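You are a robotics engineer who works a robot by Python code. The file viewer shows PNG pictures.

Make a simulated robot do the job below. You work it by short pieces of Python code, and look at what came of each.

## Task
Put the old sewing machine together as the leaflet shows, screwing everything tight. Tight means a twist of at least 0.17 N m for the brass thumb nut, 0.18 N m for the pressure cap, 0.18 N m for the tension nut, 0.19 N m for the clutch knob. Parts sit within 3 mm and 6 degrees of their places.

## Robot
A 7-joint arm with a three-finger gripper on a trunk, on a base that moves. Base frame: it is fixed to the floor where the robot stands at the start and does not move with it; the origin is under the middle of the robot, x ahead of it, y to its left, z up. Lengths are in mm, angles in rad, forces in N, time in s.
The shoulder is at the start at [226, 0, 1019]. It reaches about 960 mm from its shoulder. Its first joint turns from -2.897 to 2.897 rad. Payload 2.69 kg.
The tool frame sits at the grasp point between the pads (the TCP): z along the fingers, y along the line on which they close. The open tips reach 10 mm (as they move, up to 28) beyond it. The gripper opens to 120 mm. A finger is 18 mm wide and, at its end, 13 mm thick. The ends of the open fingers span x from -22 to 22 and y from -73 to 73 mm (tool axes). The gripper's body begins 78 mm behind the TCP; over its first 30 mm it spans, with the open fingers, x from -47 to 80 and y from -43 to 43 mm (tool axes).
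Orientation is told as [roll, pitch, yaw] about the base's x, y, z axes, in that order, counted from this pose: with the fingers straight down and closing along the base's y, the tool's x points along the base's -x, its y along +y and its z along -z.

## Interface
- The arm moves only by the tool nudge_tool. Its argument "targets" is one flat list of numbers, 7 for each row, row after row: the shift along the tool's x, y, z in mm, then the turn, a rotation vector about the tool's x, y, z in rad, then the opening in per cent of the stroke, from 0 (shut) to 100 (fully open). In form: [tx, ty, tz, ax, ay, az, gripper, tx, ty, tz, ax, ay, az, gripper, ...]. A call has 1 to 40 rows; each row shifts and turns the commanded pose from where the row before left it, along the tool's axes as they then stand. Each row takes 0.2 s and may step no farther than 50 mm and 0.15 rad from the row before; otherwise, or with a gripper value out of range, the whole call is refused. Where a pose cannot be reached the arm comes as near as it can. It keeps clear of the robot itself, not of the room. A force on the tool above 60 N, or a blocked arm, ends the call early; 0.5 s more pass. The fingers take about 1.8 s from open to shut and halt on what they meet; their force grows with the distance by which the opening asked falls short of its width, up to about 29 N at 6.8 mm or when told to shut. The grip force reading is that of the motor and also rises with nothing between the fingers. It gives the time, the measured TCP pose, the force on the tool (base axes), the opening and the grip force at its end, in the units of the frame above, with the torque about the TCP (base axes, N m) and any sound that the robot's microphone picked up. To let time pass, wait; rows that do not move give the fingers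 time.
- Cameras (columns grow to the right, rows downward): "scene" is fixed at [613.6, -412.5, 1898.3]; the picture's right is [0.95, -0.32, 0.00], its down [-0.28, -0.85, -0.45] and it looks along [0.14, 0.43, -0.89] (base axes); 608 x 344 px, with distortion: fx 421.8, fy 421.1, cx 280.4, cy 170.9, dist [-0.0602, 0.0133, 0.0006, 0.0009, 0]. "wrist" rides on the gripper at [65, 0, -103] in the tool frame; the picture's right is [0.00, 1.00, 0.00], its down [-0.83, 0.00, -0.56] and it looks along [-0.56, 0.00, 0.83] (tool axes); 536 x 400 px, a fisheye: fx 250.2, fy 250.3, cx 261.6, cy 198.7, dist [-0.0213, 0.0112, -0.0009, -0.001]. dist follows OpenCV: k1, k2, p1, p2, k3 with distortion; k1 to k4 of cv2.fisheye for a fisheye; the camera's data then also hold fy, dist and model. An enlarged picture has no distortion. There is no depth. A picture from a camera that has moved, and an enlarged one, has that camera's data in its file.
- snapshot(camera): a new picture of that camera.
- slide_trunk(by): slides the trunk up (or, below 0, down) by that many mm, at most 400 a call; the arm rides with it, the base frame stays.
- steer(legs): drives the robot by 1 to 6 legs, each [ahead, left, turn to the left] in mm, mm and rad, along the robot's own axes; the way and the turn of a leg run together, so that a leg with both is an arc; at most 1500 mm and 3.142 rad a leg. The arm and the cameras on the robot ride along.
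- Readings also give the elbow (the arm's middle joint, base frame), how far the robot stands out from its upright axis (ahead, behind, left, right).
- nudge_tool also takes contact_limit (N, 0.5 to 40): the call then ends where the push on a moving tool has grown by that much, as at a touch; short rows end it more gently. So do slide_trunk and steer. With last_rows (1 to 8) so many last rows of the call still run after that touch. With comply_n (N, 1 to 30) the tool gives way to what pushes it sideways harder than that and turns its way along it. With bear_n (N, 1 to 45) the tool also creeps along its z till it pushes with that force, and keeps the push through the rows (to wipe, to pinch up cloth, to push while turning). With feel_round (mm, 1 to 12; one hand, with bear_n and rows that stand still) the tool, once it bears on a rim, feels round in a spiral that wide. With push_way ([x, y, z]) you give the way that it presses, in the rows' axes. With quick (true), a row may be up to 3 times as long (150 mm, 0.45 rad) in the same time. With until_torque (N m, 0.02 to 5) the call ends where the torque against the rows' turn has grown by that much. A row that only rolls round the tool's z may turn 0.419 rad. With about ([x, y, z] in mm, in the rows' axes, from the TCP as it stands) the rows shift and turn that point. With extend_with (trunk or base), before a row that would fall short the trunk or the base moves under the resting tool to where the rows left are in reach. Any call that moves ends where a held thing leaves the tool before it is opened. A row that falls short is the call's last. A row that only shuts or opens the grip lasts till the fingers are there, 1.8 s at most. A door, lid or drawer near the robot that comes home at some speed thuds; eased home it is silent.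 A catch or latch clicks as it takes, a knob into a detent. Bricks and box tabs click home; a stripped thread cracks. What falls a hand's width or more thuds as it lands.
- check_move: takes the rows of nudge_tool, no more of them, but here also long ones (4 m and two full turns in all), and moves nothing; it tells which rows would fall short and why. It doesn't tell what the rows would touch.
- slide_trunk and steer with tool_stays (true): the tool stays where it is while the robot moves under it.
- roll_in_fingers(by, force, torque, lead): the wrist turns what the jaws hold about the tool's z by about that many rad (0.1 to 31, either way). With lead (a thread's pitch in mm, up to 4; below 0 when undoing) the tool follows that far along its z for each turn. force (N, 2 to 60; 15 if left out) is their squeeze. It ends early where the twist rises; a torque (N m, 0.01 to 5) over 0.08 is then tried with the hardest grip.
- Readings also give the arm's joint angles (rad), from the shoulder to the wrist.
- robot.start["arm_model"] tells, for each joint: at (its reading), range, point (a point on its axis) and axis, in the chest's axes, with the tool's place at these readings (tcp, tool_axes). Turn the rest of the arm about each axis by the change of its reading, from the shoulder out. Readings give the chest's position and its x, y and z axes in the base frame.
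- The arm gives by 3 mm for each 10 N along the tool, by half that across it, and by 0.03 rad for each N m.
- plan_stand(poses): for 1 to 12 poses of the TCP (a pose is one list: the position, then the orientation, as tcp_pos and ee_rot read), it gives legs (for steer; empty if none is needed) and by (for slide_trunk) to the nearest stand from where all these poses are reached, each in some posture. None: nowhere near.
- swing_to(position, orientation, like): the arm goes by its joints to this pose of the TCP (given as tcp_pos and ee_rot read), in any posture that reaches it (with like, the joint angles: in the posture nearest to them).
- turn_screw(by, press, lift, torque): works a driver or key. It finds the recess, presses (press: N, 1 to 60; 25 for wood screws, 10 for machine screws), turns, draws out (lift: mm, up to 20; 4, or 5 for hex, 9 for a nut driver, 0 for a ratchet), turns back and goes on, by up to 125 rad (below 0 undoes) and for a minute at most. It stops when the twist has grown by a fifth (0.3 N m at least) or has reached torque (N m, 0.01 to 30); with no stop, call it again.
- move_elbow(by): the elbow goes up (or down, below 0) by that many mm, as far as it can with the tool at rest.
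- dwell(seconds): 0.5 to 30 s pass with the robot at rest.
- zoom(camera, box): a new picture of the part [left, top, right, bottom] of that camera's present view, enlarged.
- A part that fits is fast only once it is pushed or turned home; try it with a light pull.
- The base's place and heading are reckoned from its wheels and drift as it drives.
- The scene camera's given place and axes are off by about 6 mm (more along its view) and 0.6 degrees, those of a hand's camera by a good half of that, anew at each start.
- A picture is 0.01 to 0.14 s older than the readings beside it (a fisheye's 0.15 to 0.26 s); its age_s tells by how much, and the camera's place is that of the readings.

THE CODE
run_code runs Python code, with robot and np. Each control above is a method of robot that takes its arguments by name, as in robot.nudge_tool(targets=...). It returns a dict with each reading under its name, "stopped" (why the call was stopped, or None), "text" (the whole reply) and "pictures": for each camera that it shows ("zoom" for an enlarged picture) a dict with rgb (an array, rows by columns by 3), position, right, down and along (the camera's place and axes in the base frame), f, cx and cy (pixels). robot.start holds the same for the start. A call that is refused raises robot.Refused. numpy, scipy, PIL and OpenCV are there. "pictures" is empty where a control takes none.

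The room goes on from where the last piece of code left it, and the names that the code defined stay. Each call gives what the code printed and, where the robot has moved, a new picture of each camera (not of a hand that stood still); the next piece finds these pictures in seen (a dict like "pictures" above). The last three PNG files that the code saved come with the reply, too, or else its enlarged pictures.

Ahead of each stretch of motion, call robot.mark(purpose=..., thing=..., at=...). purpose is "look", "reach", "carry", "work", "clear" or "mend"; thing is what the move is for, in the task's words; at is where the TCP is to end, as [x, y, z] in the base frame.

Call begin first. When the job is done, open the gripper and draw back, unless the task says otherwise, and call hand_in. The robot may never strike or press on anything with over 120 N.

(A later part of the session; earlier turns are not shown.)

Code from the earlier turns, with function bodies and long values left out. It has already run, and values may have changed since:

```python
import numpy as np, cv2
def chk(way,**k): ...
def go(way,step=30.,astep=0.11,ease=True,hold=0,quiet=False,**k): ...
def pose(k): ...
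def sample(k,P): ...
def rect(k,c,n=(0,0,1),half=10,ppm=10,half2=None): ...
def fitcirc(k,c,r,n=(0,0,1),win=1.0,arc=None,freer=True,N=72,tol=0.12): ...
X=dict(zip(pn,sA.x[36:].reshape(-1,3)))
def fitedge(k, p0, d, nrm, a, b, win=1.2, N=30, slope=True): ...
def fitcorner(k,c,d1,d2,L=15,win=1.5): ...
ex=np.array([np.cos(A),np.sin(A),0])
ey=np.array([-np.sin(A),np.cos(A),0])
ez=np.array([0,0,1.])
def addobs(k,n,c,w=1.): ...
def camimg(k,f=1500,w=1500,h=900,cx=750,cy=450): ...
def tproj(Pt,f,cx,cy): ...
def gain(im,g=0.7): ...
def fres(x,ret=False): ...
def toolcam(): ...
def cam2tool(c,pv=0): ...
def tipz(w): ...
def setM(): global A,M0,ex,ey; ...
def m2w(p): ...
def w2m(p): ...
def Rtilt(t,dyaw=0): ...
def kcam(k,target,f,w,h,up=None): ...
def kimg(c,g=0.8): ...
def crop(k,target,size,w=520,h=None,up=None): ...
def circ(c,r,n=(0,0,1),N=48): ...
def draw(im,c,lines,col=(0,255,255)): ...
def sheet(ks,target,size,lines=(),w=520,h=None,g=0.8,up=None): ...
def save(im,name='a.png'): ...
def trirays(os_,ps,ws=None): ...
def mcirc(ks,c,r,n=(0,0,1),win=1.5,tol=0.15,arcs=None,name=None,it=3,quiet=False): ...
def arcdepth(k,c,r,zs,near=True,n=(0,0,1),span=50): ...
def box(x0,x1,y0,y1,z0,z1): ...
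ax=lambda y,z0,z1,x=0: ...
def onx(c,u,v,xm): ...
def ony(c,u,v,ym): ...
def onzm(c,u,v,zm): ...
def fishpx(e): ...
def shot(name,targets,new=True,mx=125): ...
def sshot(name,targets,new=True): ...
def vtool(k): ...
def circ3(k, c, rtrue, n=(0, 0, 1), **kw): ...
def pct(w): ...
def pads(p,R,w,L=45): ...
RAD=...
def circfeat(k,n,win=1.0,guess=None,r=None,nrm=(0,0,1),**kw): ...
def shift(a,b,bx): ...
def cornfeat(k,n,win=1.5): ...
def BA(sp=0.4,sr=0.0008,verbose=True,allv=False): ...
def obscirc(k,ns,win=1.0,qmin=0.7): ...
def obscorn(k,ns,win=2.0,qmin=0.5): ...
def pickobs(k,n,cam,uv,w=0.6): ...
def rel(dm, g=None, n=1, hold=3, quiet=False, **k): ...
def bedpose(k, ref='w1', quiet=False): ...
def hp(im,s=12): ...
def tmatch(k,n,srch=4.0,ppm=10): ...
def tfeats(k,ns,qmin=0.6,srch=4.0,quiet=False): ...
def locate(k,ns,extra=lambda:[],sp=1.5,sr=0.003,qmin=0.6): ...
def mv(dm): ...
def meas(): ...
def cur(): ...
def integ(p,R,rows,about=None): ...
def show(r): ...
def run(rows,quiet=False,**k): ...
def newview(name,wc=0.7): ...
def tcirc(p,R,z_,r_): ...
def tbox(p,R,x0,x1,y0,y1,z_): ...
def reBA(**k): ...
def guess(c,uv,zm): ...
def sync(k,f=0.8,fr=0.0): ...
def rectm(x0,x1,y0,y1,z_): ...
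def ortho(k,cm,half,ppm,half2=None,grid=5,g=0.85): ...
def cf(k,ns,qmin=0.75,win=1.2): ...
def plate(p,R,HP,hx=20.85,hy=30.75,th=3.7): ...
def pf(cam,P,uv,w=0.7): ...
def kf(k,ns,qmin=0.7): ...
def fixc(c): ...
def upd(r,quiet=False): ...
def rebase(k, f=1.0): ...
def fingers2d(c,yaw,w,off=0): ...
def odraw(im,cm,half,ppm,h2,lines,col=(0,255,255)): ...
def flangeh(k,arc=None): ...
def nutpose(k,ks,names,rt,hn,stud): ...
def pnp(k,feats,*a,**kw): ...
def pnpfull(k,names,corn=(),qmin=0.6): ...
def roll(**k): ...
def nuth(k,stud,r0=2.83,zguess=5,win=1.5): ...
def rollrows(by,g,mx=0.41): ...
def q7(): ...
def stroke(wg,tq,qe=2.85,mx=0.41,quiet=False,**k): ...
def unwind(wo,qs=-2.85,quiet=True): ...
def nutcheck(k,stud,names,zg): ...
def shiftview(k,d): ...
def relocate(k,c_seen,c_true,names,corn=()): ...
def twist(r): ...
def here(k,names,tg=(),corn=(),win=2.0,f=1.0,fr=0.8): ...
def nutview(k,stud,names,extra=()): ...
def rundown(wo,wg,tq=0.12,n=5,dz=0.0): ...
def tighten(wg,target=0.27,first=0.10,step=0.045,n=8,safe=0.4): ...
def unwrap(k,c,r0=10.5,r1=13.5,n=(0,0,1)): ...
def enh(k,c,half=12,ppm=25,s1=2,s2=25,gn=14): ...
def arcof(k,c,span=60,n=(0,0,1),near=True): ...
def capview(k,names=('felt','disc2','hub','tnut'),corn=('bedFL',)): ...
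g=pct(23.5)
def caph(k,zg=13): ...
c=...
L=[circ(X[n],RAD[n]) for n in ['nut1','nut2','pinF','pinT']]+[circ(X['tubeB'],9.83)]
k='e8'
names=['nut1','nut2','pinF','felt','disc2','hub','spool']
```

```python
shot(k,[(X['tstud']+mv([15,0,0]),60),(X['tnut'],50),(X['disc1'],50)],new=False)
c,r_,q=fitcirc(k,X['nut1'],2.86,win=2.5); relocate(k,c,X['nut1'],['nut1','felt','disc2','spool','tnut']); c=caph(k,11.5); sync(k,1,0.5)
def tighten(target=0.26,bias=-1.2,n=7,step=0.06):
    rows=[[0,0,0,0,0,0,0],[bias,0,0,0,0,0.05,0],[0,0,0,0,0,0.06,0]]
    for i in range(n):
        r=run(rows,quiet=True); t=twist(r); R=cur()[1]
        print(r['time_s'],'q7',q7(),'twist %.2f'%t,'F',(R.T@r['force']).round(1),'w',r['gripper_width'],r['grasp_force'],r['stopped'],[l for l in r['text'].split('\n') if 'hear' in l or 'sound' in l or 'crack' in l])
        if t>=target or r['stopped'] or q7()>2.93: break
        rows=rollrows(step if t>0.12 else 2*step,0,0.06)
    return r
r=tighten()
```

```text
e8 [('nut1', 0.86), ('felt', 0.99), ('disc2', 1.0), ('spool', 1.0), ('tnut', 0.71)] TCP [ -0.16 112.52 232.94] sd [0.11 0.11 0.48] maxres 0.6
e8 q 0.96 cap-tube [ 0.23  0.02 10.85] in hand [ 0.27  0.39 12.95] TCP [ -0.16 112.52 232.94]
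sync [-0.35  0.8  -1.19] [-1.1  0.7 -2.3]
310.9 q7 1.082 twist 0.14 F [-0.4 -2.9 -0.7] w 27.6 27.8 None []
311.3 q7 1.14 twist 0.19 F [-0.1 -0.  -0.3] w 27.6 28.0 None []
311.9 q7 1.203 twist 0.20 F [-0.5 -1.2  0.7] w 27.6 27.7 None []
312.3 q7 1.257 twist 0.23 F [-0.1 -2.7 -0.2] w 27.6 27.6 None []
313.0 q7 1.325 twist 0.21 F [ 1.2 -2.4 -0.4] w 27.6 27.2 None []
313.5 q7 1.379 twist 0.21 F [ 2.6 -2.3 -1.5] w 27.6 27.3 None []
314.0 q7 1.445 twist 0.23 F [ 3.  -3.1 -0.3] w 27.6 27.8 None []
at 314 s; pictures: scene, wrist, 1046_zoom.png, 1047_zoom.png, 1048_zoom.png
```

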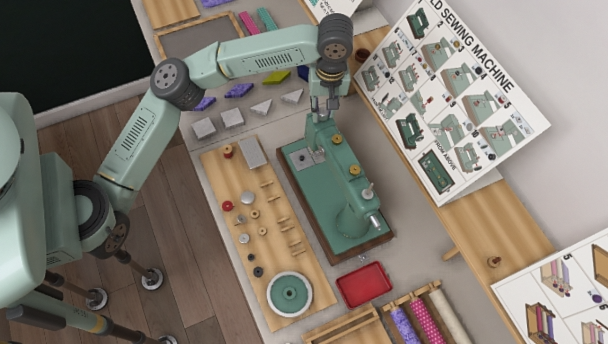

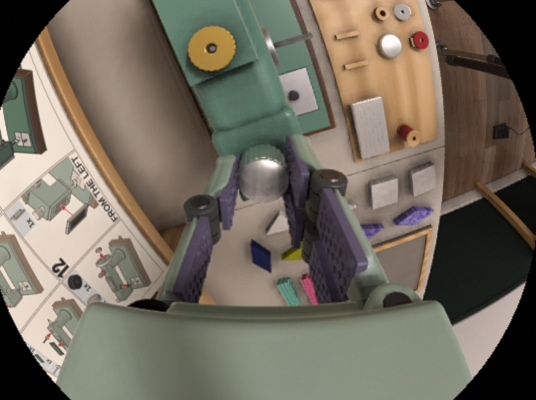

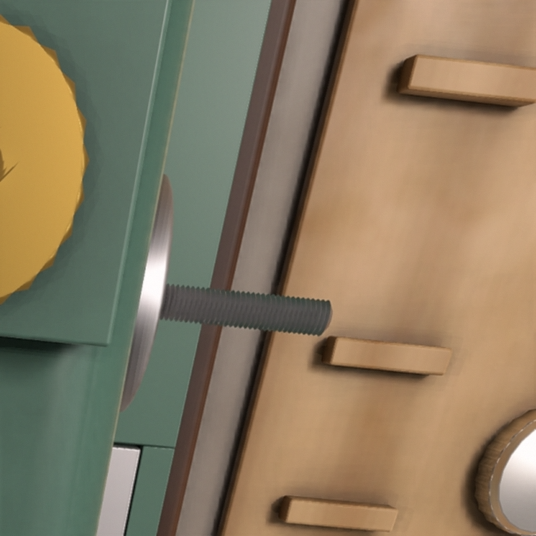

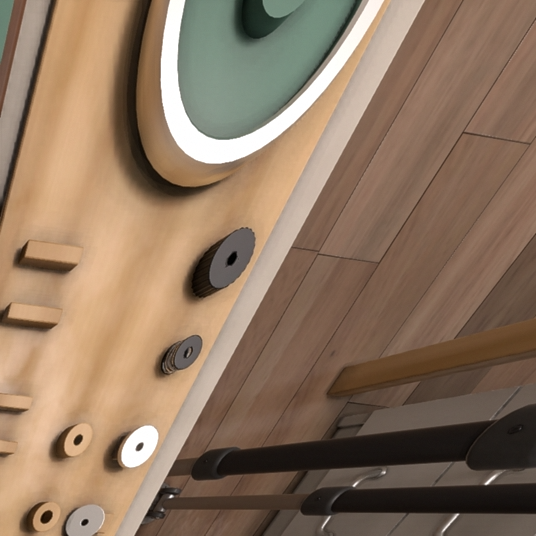

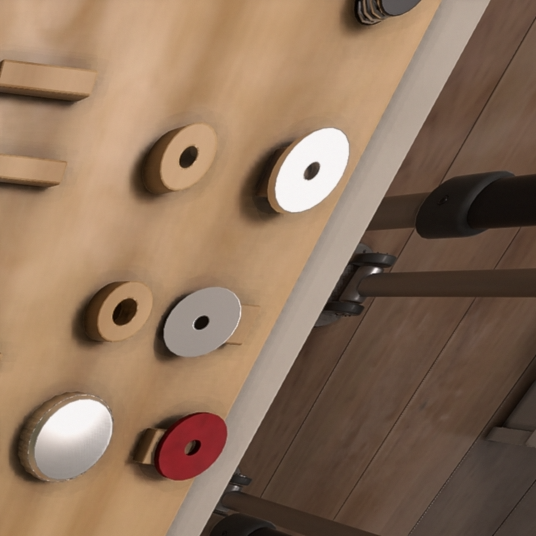

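```python
rows=[[0,-1.5,0,0,0,0.04,0],[0,0,0,0,0,0.06,0]]
for i in range(3):
    r=run(rows,quiet=True); t=twist(r); R=cur()[1]; print(r['time_s'],'q7',q7(),'twist %.2f'%t,'F',(R.T@r['force']).round(1),r['gripper_width'],r['grasp_force'])
    if t>=0.26: break
    rows=[[0,0,0,0,0,0.06,0]]
```

```text
314.8 q7 1.545 twist 0.23 F [ 3.7 -1.   0.6] 27.6 27.2
315.4 q7 1.606 twist 0.18 F [ 2.9  0.6 -0.1] 27.6 28.0
315.8 q7 1.663 twist 0.19 F [3.4 0.9 0.6] 27.6 27.8
at 316 s; pictures: scene, wrist
```

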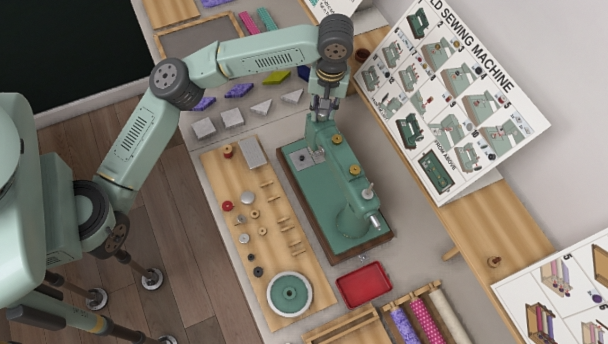

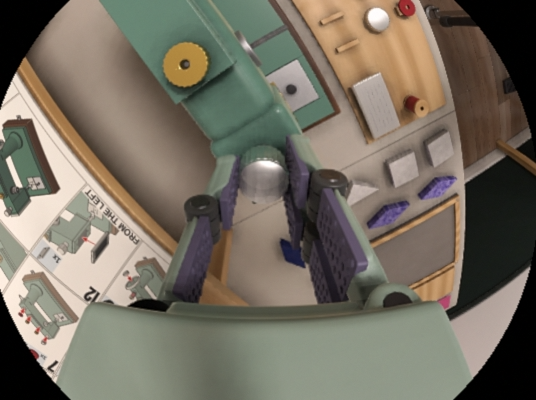

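```python
def capshot(k):
    names=['nut1','felt','disc2','spool']
    shot(k,[(X['tube']+5*ez,50)]+[(X[n],max(40,3.3*RAD[n])) for n in names]+[(X['tstud']+mv([15,0,0]),60)])
    c,r_,q=fitcirc(k,X['nut1'],2.86,win=3.0); shiftview(k,X['nut1']-c)
    c=fitcirc(k,X['tube']+10.9*ez,13.73,win=2.5,tol=0.12,arc=arcof(k,X['tube']+10.9*ez,70,near=False),freer=False)[0]
    for it in range(3):
        o,Rc=pose(k); fe=cf(k,names,win=2.0,qmin=0.6); c=fitcirc(k,c,13.73,win=1.5,tol=0.12,arc=arcof(k,c,70,near=False),freer=False)[0]; v=(c-o)@Rc
        pnp(k,fe+[(X['tube']+10.9*ez,v/np.linalg.norm(v),0.5,None)],3,0.02,quiet=True); c=X['tube']+10.9*ez
    print(k,len(fe),w2m(vtool(k)[0]))
capshot('e9')
r=run([[0,0,0,0,0,0.3,0]]+[[0,0,0,0,0,0,0]]*2,quiet=True); print(r['time_s'],q7(),twist(r),[l for l in r['text'].split('\n') if 'hear' in l or 'sound' in l or 'crack' in l])
capshot('e10')
def side(k,c,r,z0,z1,a0,a1):
    th=np.radians(np.arange(a0,a1,0.1)); zz=np.arange(z1,z0,-0.08); P=c+r*(np.cos(th)[None,:,None]*ex+np.sin(th)[None,:,None]*ey)+zz[:,None,None]*ez
    return gain(sample(k,P),0.9).astype(np.uint8)
save(np.vstack([side(k,X['tube']+10.9*ez,14.3,-21,0,190,310) for k in ('e8','e9','e10')]),'a.png')
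```

```text
e9 1 [ -0.36 111.38 232.48]
316.5 1.97 0.08007135827249183 []
e10 2 [ -0.48 111.73 232.94]
at 317 s; pictures: scene, wrist, a.png
```

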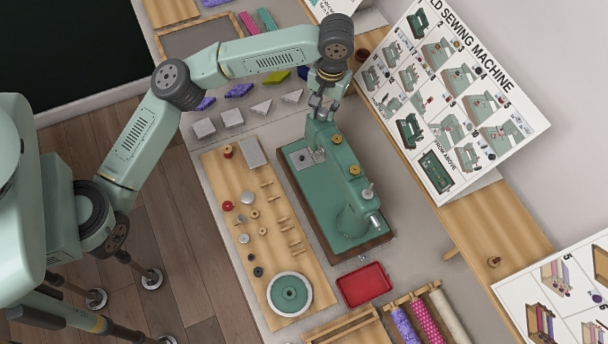

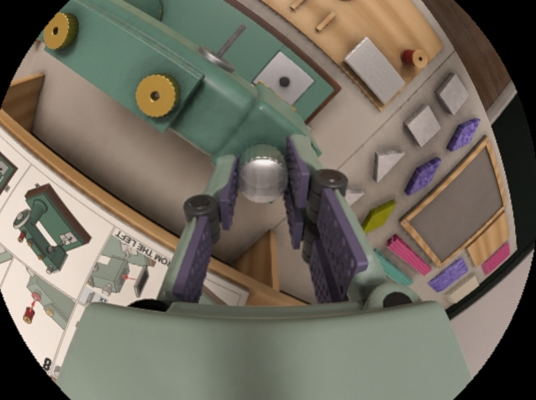

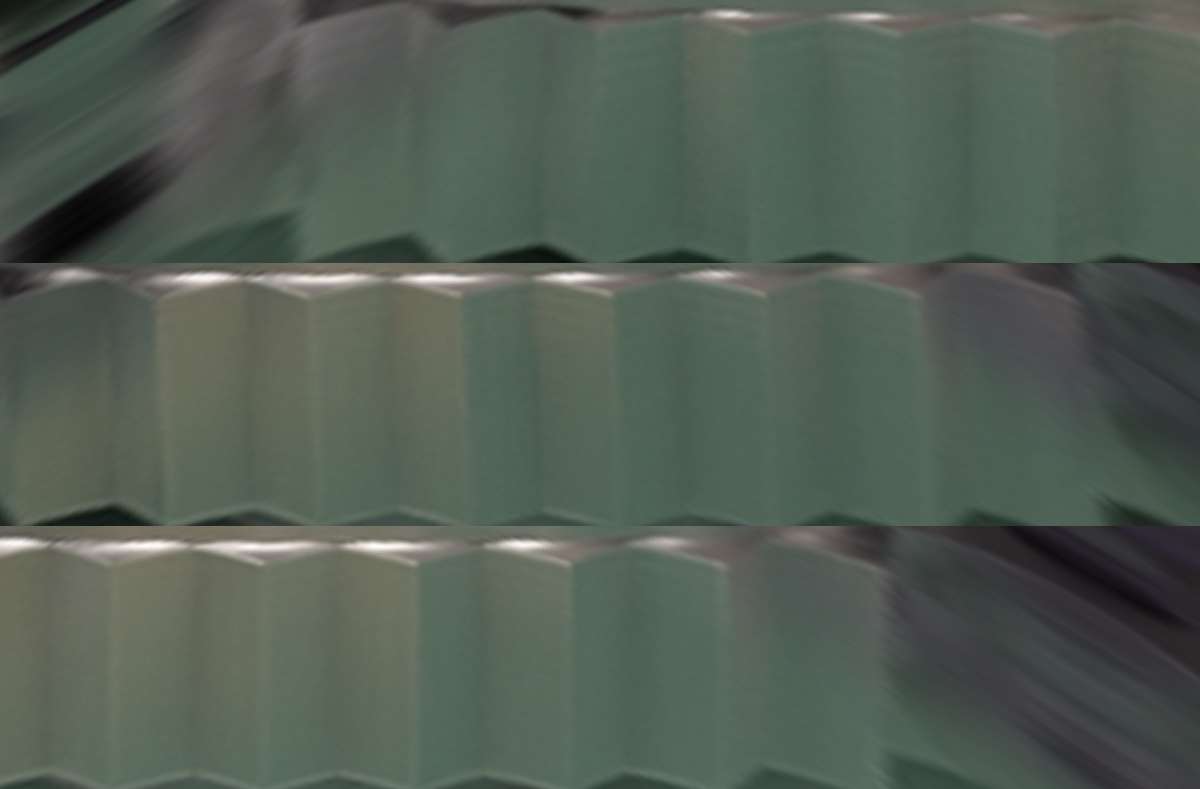

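```python
X['cap']=X['tube']+10.85*ez; sync('e10',0.7,0.3)
g=pct(42); p0=cur()[0]; Rp=Rtilt(0,0); hf=np.array([-0.3,0.6,23.5])
hov=X['felt']-Rp@hf+26*ez
way=[(p0+mv([0,0,36]),None,g,18),(m2w([-130,100,255]),Rtilt(0,np.radians(15)),g,42),(hov+mv([0,0,45]),Rp,g,42),(hov,Rp,g,25)]
t=chk(way,astep=0.145)
if 'every row' in t:
    robot.mark(purpose='clear',thing='pressure cap',at=[float(v) for v in p0+36*ez])
    r=run([[0,0,0,0,0,0,pct(38)]],quiet=True)
    robot.mark(purpose='reach',thing='felt disc',at=[float(v) for v in X['felt']+23.5*ez])
    r=go(way,astep=0.145,hold=3)
    k='f1'; names=['felt','spool','disc2','tnut']
    shot(k,[(X['felt'],50)]+[(X[n],40) for n in names[1:]]+[(X['knob'],55),(X['disc1'],45),(X['tspring'],40),(X['bedFL'],30),(X['tstud'],60)])
    c,r_,q=fitcirc(k,X['felt'],3.72,win=2.5,tol=0.2); print(w2m(c),r_,q)
    relocate(k,c,X['felt'],names,['bedFL']); sync(k,1,0.8)
    c,r_,q=fitcirc(k,X['felt'],15.6,win=1.5,tol=0.2); print(w2m(c),r_,q)
    save(sheet([k],X['felt'],90,[circ(X[n],RAD[n]) for n in names]+[circ(c,r_),circ(c-2*ez,r_)],w=800)[0],'b.png')
```

```text
sync [-1.61 -1.42  0.  ] [ 1.2  5.6 28.1]
every row is in reach
t 321.0 cmd m [-289.8   82.3    7.4] read-cmd [-1.   1.5  0.7] [ 4.  1. -6.] F [-0.3, 0.1, -0.4] T [0.02, -0.04, -0.03] w 43.0 gf 0.0 stop None
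  q [-1.461, 1.682, 1.457, 2.478, 1.414, 1.553, 2.032] elbow [401.6, 351.0, 1061.3] chest z 1018.5
  | mean force: [-0.03, -0.09, -0.43]
[-290.6    82.    -42.12] 3.770751373472558 0.8611111111111112
f1 [('felt', 0.99), ('spool', 1.0), ('disc2', 1.0), ('tnut', 1.0)] TCP [-289.01   83.57    7.37] sd [0.09 0.1  0.18] maxres 0.2
sync [ 0.83  1.27 -0.01] [ 3.   0.  -6.9]
[-289.58   82.85  -42.12] 15.934477491867696 0.8888888888888888
at 321 s; pictures: scene, wrist, b.png
```

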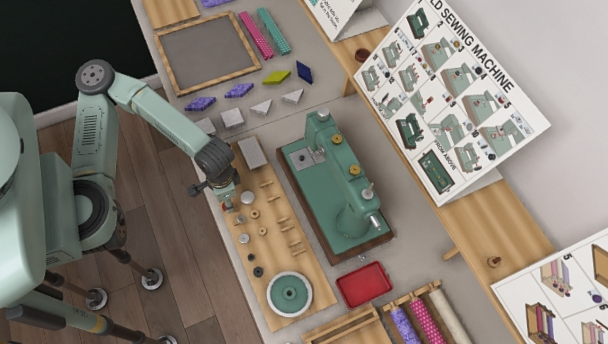

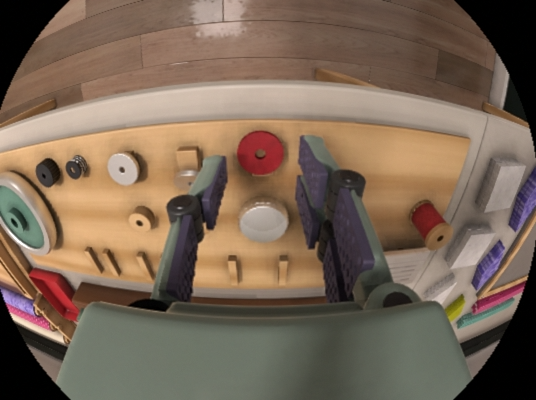

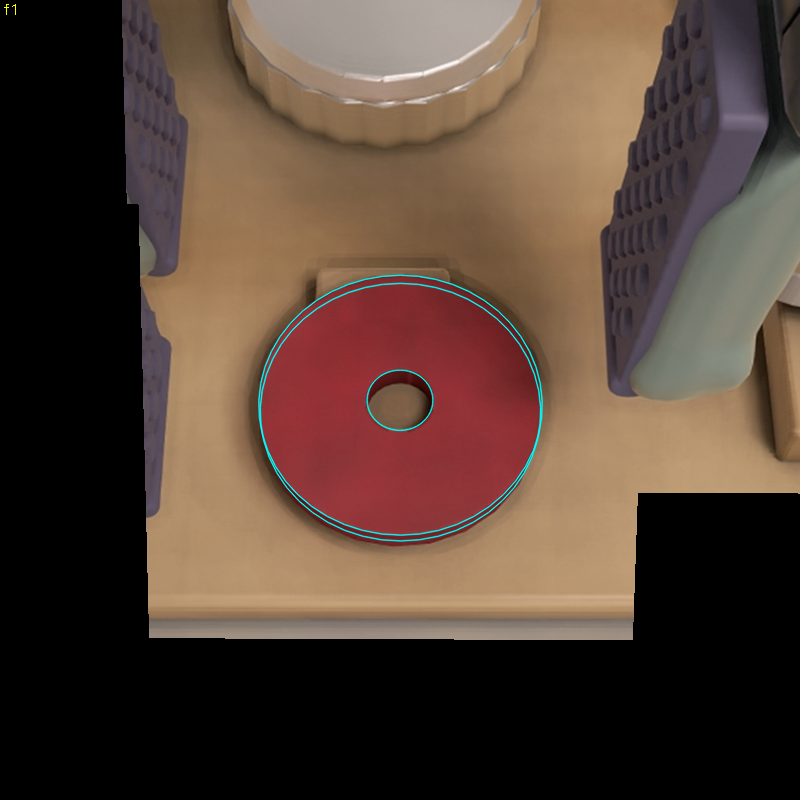

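```python
hf=np.array([-0.3,0.55,23.0]); tp=X['felt']-Rp@hf; g=pct(38.5)
r=go([(tp+12*ez,Rp,g,12),(tp,Rp,g,7)],hold=3)
k='f2'; names=['felt','spool','disc2','tnut']
shot(k,[(X['felt'],50)]+[(X[n],40) for n in names[1:]]+[(X['knob'],55),(X['disc1'],45),(X['tspring'],40)])
pnp(k,cf(k,names,win=2.0,qmin=0.5),3,0.005,quiet=True); p,R=pnpfull(k,names); print(R.T@(X['felt']-p),R[:,2]); sync(k,1,0.7)
```

```text
t 322.9 cmd m [-289.8   82.4  -19.1] read-cmd [-0.7 -0.9  0.8] [-1.  4. -1.] F [0.3, 0.5, 0.9] T [0.01, 0.01, 0.01] w 38.6 gf 0.1 stop None
  q [-1.456, 1.655, 1.541, 2.487, 1.492, 1.522, 2.019] elbow [405.4, 353.4, 1051.2] chest z 1018.5
  | mean force: [0.08, -0.03, -0.11]
f2 [('felt', 0.99), ('spool', 1.0), ('disc2', 1.0), ('tnut', 1.0)] TCP [-289.42   82.22  -18.79] sd [0.1  0.09 0.18] maxres 0.3
[ 0.06  0.71 23.33] [-0. -0. -1.]
sync [ 0.43 -0.13  0.33] [-1.8  2.9 -2.1]
at 323 s; pictures: scene, wrist, 1107_zoom.png, 1108_zoom.png, 1109_zoom.png
```

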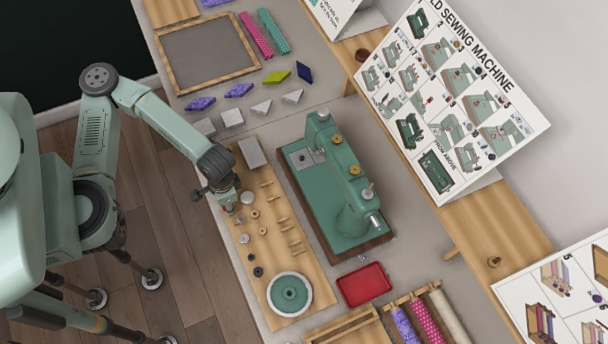

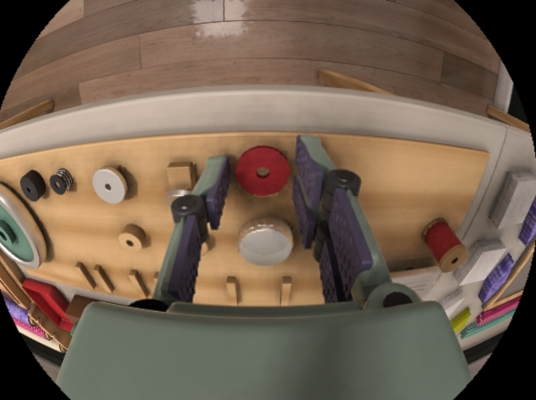

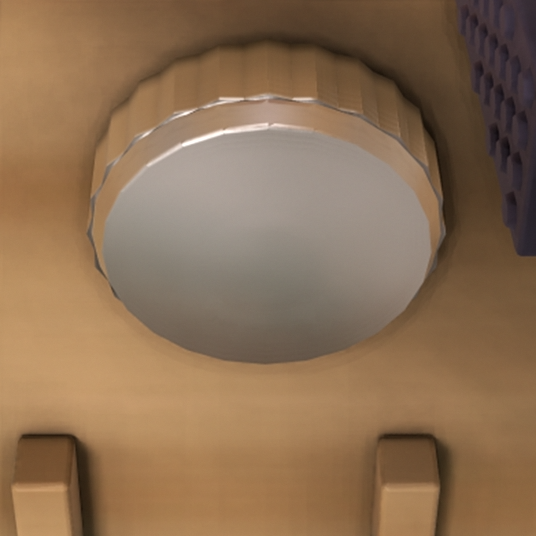

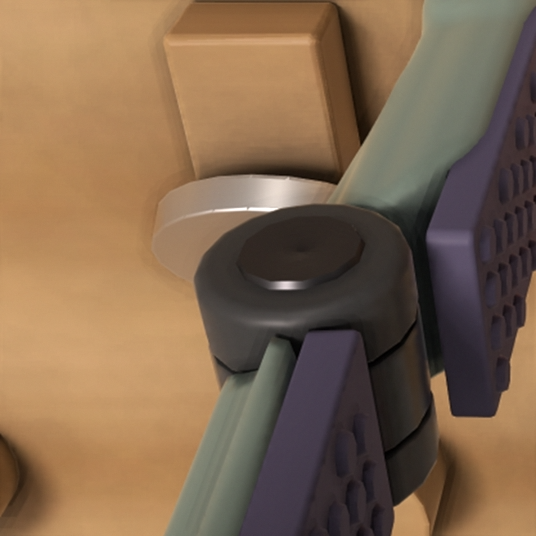

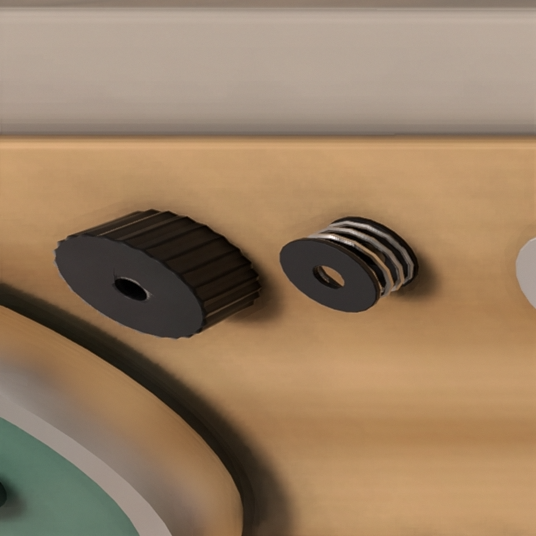

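```python
g=pct(26.5); r=run([[0,0,0,0,0,0,g]])
hf=np.array([-0.3,0.7,23.3]); Rn=Rtilt(0,0); tp=X['pinT']+7.5*ez-Rn@hf; p0=cur()[0]
way=[(p0+mv([0,0,35]),Rp,g,18),(m2w([-210,20,180]),Rn,g,42),(m2w([-75,-85,304]),Rn,g,42),(tp+mv([0,0,18]),Rn,g,32),(tp,Rn,g,10)]
t=chk(way,astep=0.145)
if 'every row' in t:
    robot.mark(purpose='carry',thing='felt disc',at=[float(v) for v in X['pinF']+3*ez-Rn@hf])
    r=go(way,astep=0.145,hold=3)
    k='f3'; names=['nut1','nut2','pinF','hub','disc2']
    shot(k,[(X['pinT']+5*ez,50)]+[(X[n],max(40,3.3*RAD[n])) for n in names]+[(m2w([0,-185,152]),70)])
    c,r_,q=fitcirc(k,X['nut2'],2.86,win=2.5,tol=0.2); print(w2m(c),r_,q); relocate(k,c,X['nut2'],names); p,R=vtool(k)
    c,q=circ3(k,p+R@hf,15.93,win=1.2,tol=0.15); print('in hand',R.T@(c-p),q); c2,r2,q2=fitcirc(k,p+R@hf,3.77,win=1.2,tol=0.15); print(R.T@(c2-p),r2,q2,w2m(c2)-w2m(X['pinT']),R[:,2])
    sshot('s35',[X['pinT']]); L=[circ(c2,3.77),circ(c2,15.93),circ(X['pinT'],1.5)]+[circ(X[n],RAD[n]) for n in names]
    save(np.hstack([sheet([k],X['pinT']+2*ez,55,L,w=700)[0],sheet(['s35'],X['pinT']+2*ez,80,L,w=700)[0]]),'a.png')
```

```text
t 323.9 cmd m [-289.4   82.2  -18.8] read-cmd [-1.1 -0.7  0.6] [0. 2. 1.] F [0.2, -0.4, 0.5] T [-0.01, 0.0, 0.03] w 30.3 gf 10.6 stop None
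  q [-1.456, 1.655, 1.539, 2.487, 1.492, 1.522, 2.019] elbow [405.4, 353.4, 1051.2] chest z 1018.5
  | mean force: [-0.14, -0.09, 0.23]
every row is in reach
t 328.0 cmd m [  -1.1 -118.5  284.9] read-cmd [-2.6  0.2  1. ] [-2. -0. -3.] F [-0.4, 0.0, 0.7] T [0.0, 0.02, 0.0] w 30.3 gf 10.5 stop None
  q [-0.298, 2.07, 1.48, 0.846, 1.232, 1.957, 2.41] elbow [639.6, 58.6, 1196.5] chest z 1018.2
  | mean force: [-0.29, 0.07, -0.5]
[  0.6  -56.17 208.16] 2.8398369432778203 1.0
f3 [('nut1', 0.97), ('nut2', 1.0), ('pinF', 0.97), ('hub', 0.0), ('disc2', 0.0)] TCP [  -3.63 -117.49  286.22] sd [0.31 0.17 0.38] maxres 0.2
in hand [-0.24  1.17 23.01] 0.7916666666666666
[-0.41  1.18 23.3 ] 3.7673926853365343 0.9027777777777778 [-2.43  1.49  8.78] [ 0.  0. -1.]
at 328 s; pictures: scene, wrist, a.png
```

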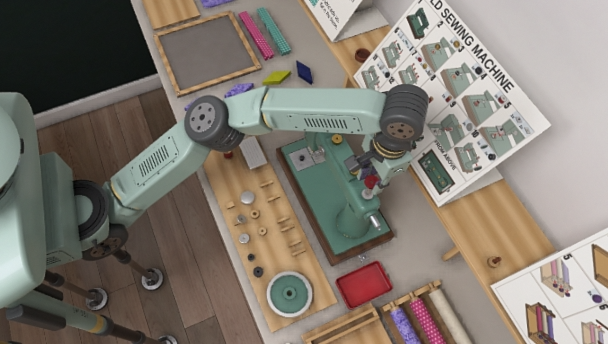

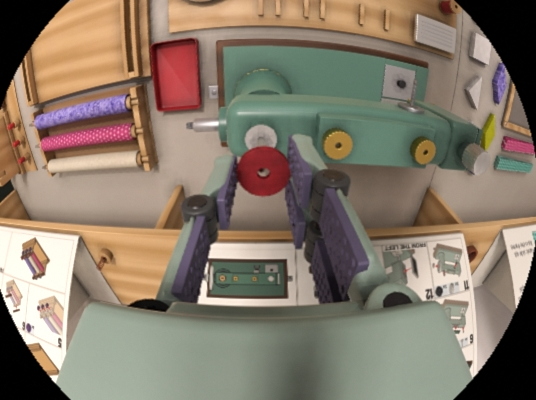

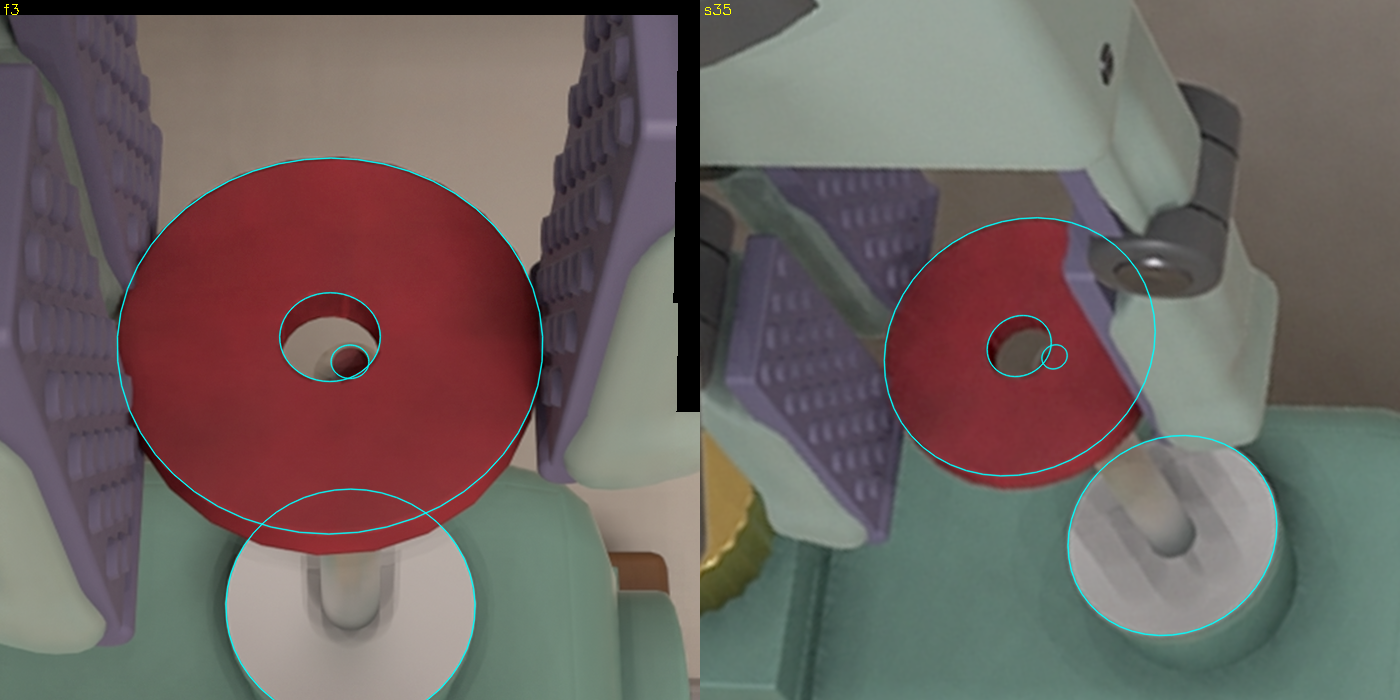

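```python
sync('f3',1,0.8); hf=np.array([-0.4,1.18,23.3])
t1=X['pinT']+5.5*ez-Rn@hf; t2=X['pinF']+3.6*ez-Rn@hf
r=go([(t1,Rn,g,4),(t1-8*ez,Rn,g,4),(t2+5*ez,Rn,g,5),(t2,Rn,g,2.5)],ease=False,hold=3,contact_limit=4)
k='f4'; names=['nut1','nut2','pinT']
shot(k,[(X['pinF']+3*ez,50)]+[(X[n],max(40,3.3*RAD[n])) for n in names]+[(m2w([0,-185,152]),70)])
c,r_,q=fitcirc(k,X['nut2'],2.86,win=2.5,tol=0.2); relocate(k,c,X['nut2'],names); p,R=vtool(k)
c2,q=circ3(k,p+R@hf,15.93,win=1.2,tol=0.15); print('in hand',R.T@(c2-p),q,w2m(c2)-w2m(X['pinF']))
sshot('s36',[X['pinF']]); L=[circ(c2,3.77),circ(c2,15.93),circ(X['pinT'],1.5)]+[circ(X[n],RAD[n]) for n in names]
save(np.hstack([sheet([k],X['pinF']+2*ez,65,L,w=700)[0],sheet(['s36'],X['pinF']+2*ez,80,L,w=700)[0]]),'b.png')
```

```text
sync [-2.54  1.    1.28] [ 0.4 -0.  -2.7]
t 331.6 cmd m [  -1.2 -119.   226.2] read-cmd [ 1.2 -1.1  0.1] [-1.  1. -1.] F [-1.1, 0.7, 0.4] T [-0.04, 0.01, 0.01] w 30.3 gf 10.6 stop None
  q [-0.374, 1.993, 1.484, 1.019, 1.244, 1.855, 2.337] elbow [648.4, 84.3, 1168.3] chest z 1018.2
  | mean force: [0.21, -0.29, 0.05]
f4 [('nut1', 0.92), ('nut2', 1.0), ('pinT', 0.97)] TCP [  -0.13 -118.69  226.35] sd [0.37 0.23 0.56] maxres 0.8
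in hand [-0.34  1.17 23.2 ] 0.8472222222222222 [1.08 0.37 3.82]
at 332 s; pictures: scene, wrist, b.png
```

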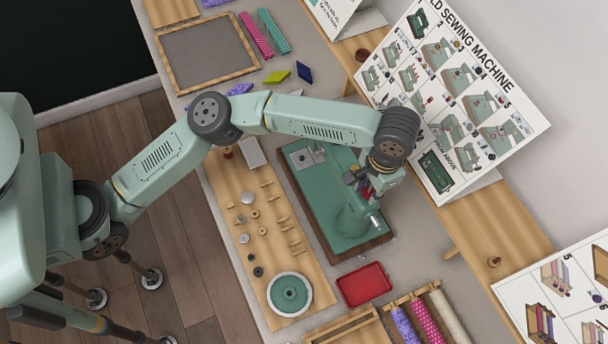

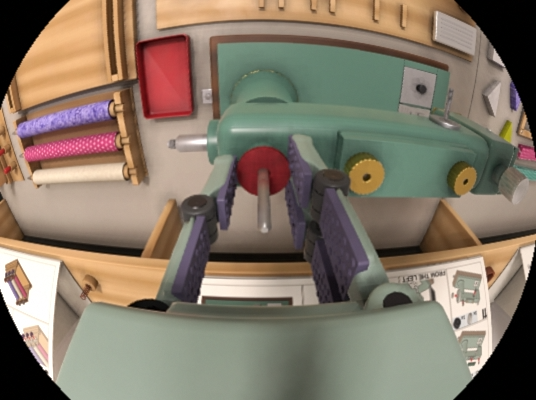

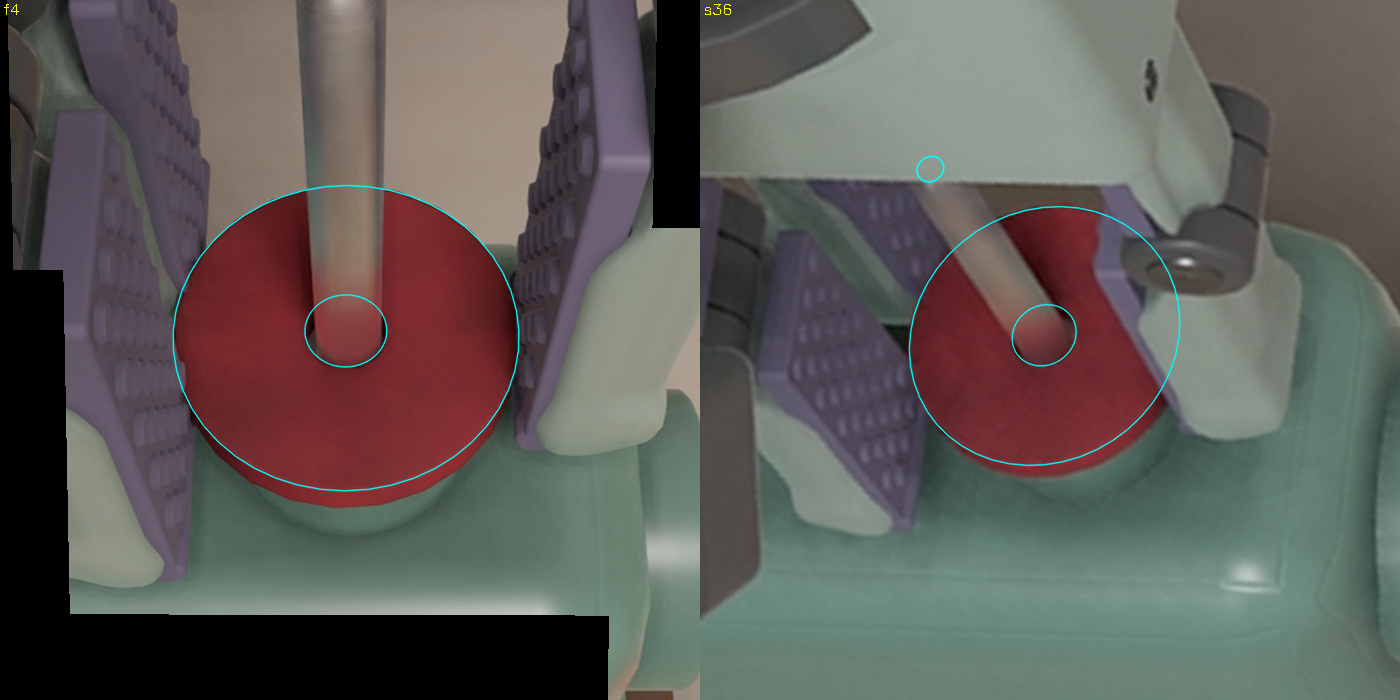

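```python
sync('f4',0.7,0.5); X['felt']=X['pinF']+4*ez
g=pct(42); p0=cur()[0]; Rp=Rtilt(0,0); hs=np.array([-0.3,0.7,9.0])
hov=X['spool']-Rp@hs+32*ez
way=[(p0+mv([0,0,66]),None,g,25),(m2w([-110,-20,285]),Rp,g,42),(hov+mv([15,-25,70]),Rp,g,45),(hov,Rp,g,28)]
t=chk(way,astep=0.145)
if 'every row' in t:
    robot.mark(purpose='clear',thing='felt disc',at=[float(v) for v in p0+66*ez])
    r=run([[0,0,0,0,0,0,pct(40)]],quiet=True)
    robot.mark(purpose='reach',thing='spool',at=[float(v) for v in X['spool']+9*ez])
    r=go(way,astep=0.145,hold=3)
    k='o1'; names=['spool','disc2','tnut']
    shot(k,[(X['spool'],50)]+[(X[n],40) for n in names[1:]]+[(X['knob'],55),(X['disc1'],45),(X['bedFL'],30),(m2w([-160,215,-34]),110),(m2w([0,146,130]),130)])
    c,r_,q=fitcirc(k,X['spool'],3.78,win=2.5,tol=0.2); print(w2m(c),r_,q)
    relocate(k,c,X['spool'],names,['bedFL']); sync(k,1,0.8)
    c,r_,q=fitcirc(k,X['spool'],15.3,win=1.5,tol=0.2); print(w2m(c),r_,q)
    save(sheet([k],X['spool']-10*ez,90,[circ(X[n],RAD[n]) for n in names]+[circ(c,r_),circ(c-39*ez,r_)],w=800)[0],'a.png')
```

```text
sync [1.06 0.28 0.11] [ 4.4 -2.7 -2.2]
every row is in reach
t 336.5 cmd m [-228.2  241.9   25.9] read-cmd [-0.8 -0.5 -2.4] [-4. -2.  4.] F [0.6, 0.0, -0.1] T [-0.01, 0.03, 0.01] w 42.7 gf 0.2 stop None
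  q [-1.667, 1.672, 1.457, 2.133, 1.424, 1.607, 2.571] elbow [328.1, 359.3, 1057.4] chest z 1017.6
  | mean force: [0.19, -0.15, -0.35]
[-227.55  242.36  -15.13] 3.819570636501394 1.0
o1 [('spool', 1.0), ('disc2', 0.9), ('tnut', 0.0)] TCP [-228.24  242.11   23.7 ] sd [0.49 0.14 0.98] maxres 0.0
sync [-0.01  0.18 -2.17] [-2.4 -3.   3.6]
[-228.62  242.61  -15.13] 15.448025799270484 0.6527777777777778
at 337 s; pictures: scene, wrist, a.png
```

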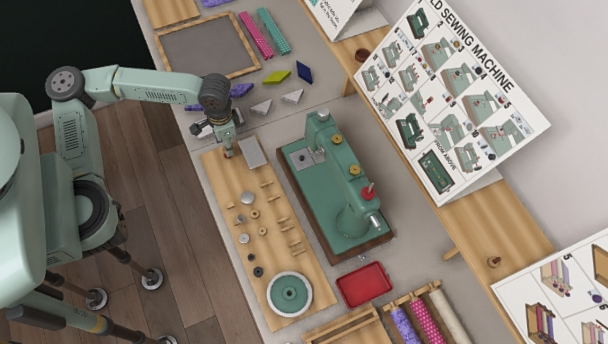

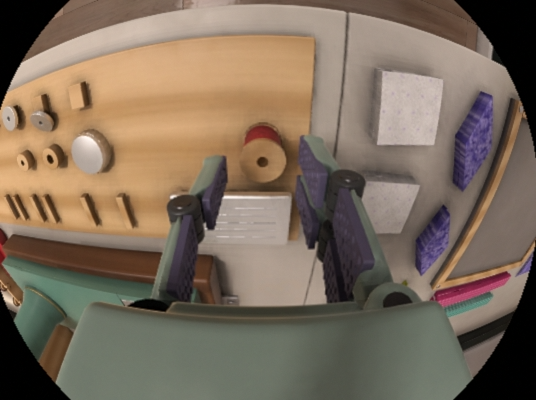

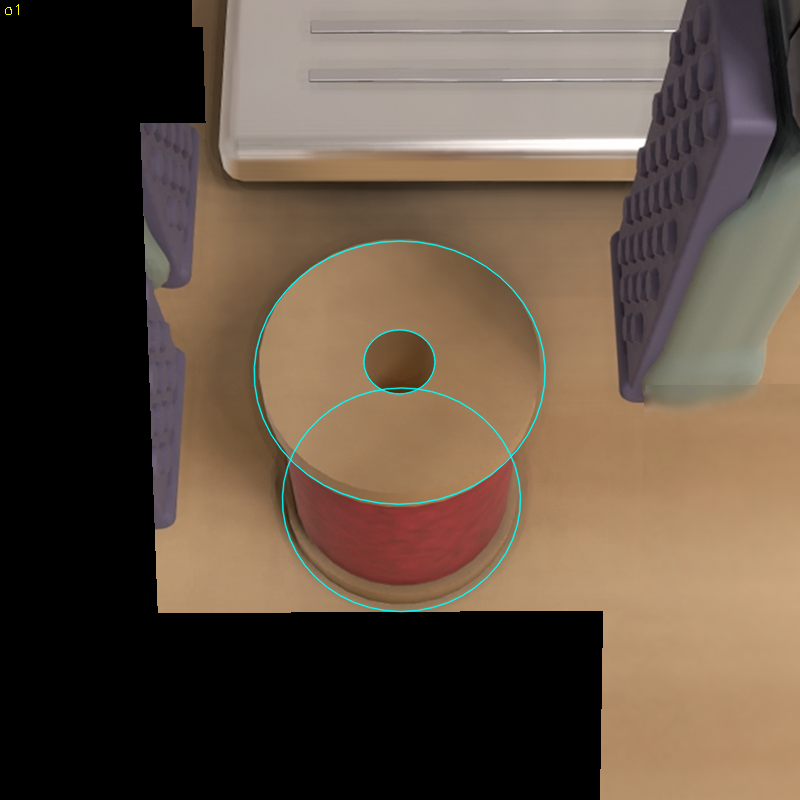

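```python
tp=X['spool']-Rp@hs; g=pct(38)
r=go([(tp+14*ez,Rp,g,14),(tp,Rp,g,8)],hold=3,quiet=True)
k='o2'; shot(k,[(X['spool'],50),(X['disc2'],40),(X['knob'],55),(m2w([-160,215,-34]),110)])
c,r_,q=fitcirc(k,X['spool'],3.78,win=2.0,tol=0.2); relocate(k,c,X['spool'],['spool','disc2']); p,R=vtool(k); e=R.T@(X['spool']-p); print(e,R[:,2]); sync(k,1,0.5)
if abs(e[0])<1.6 and abs(e[1]-0.7)<1.6:
    g=pct(24.5); r=run([[0,0,0,0,0,0,g]])
    hs=np.array([-0.3,0.8,e[2]]); tp=X['pinT']+(39+4.5)*ez-Rn@hs; p0=cur()[0]
    way=[(p0+mv([0,0,35]),Rp,g,18),(m2w([-185,130,190]),Rn,g,42),(m2w([-70,-60,322]),Rn,g,42),(tp+mv([0,0,15]),Rn,g,32),(tp,Rn,g,9)]
    t=chk(way,astep=0.145)
```

```text
o2 [('spool', 1.0), ('disc2', 0.85)] TCP [-228.73  240.83   -5.55] sd [0.58 0.09 0.96] maxres 0.0
[-0.79  1.81  9.57] [ 0. -0. -1.]
sync [-0.5  -1.1   0.57] [-1.1 -1.3  4.2]
t 338.9 cmd m [-228.7  240.8   -5.6] read-cmd [ 0.8 -1.9  1.4] [-2. -1.  0.] F [0.3, 0.0, 0.6] T [0.01, 0.0, -0.04] w 29.1 gf 13.4 stop None
  q [-1.667, 1.639, 1.52, 2.147, 1.485, 1.573, 2.564] elbow [331.2, 360.7, 1045.6] chest z 1017.6
  | mean force: [0.03, -0.17, -0.21]
every row is in reach
at 339 s; pictures: scene, wrist, 1157_zoom.png, 1158_zoom.png, 1159_zoom.png
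```

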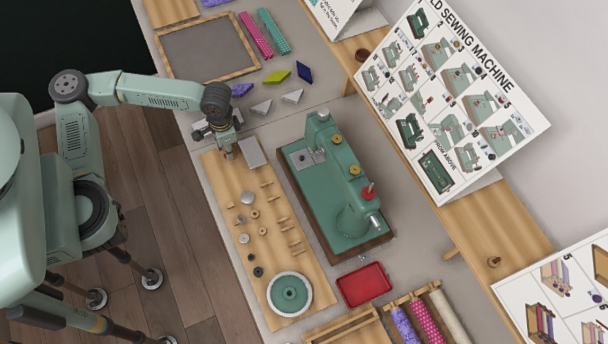

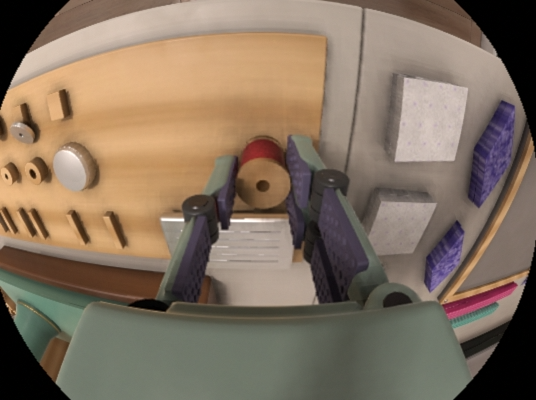

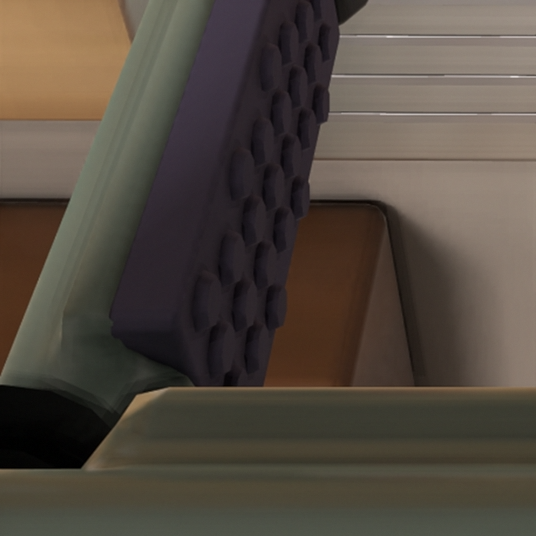

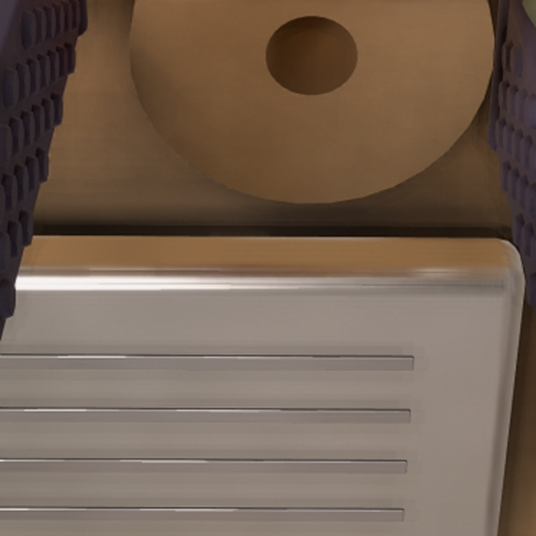

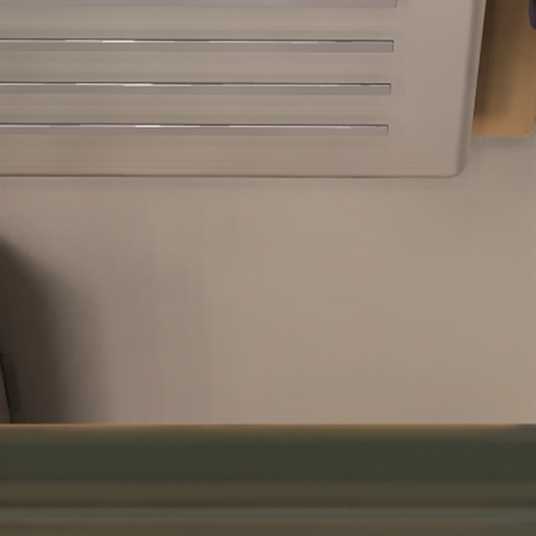

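```python
robot.mark(purpose='carry',thing='spool',at=[float(v) for v in X['felt']+39*ez-Rn@hs])
r=go(way,astep=0.145,hold=3)
k='o3'; names=['nut1','nut2']
shot(k,[(X['pinT']+30*ez,65),(X['felt'],45)]+[(X[n],max(40,3.3*RAD[n])) for n in names]+[(m2w([0,-185,152]),70),(X['cap'],45),(X['bedFL'],30),(X['bedFR'],30),(X['recFL'],30),(X['recFR'],30),(X['knob'],50)])
c,r_,q=fitcirc(k,X['nut2'],2.86,win=2.5,tol=0.2); print(w2m(c),r_,q); relocate(k,c,X['nut2'],names,['bedFL','bedFR','recFL','recFR']); p,R=vtool(k)
c2,r2,q2=fitcirc(k,p+R@hs,3.8,win=1.5,tol=0.15); print(R.T@(c2-p),r2,q2,w2m(c2)-w2m(X['pinT']),R[:,2])
cb=c2+R[:,2]*39
sshot('s37',[X['pinT']+15*ez]); L=[circ(c2,3.8),circ(c2,15.0),circ(cb,15.0),circ(X['pinT'],1.5),circ(X['felt'],15.9),circ(X['felt'],3)]+[circ(X[n],RAD[n]) for n in names]
save(np.hstack([sheet([k],X['pinT']+5*ez,75,L,w=750)[0],sheet(['s37'],X['pinT']+5*ez,110,L,w=750)[0]]),'b.png')
```

```text
t 343.4 cmd m [  -1.1 -118.6  307.2] read-cmd [-1.6 -1.9 -0.5] [ 2.  3. -5.] F [-0.4, -0.7, 0.0] T [0.01, 0.0, 0.01] w 29.1 gf 13.8 stop None
  q [-0.232, 2.115, 1.552, 0.723, 1.199, 1.984, 2.478] elbow [635.5, 35.6, 1205.0] chest z 1019.4
  | mean force: [-0.13, -0.19, -0.14]
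[ -0.95 -55.34 208.16] 2.8445105365802785 1.0
o3 [('nut1', 1.0), ('nut2', 1.0)] TCP [  -1.21 -119.06  307.92] sd [0.22 0.22 0.34] maxres 3.6
[-0.69  0.63  9.57] 3.7687404470838723 1.0 [ 0.21 -0.62 44.21] [-0.01  0.   -1.  ]
at 343 s; pictures: scene, wrist, b.png
```

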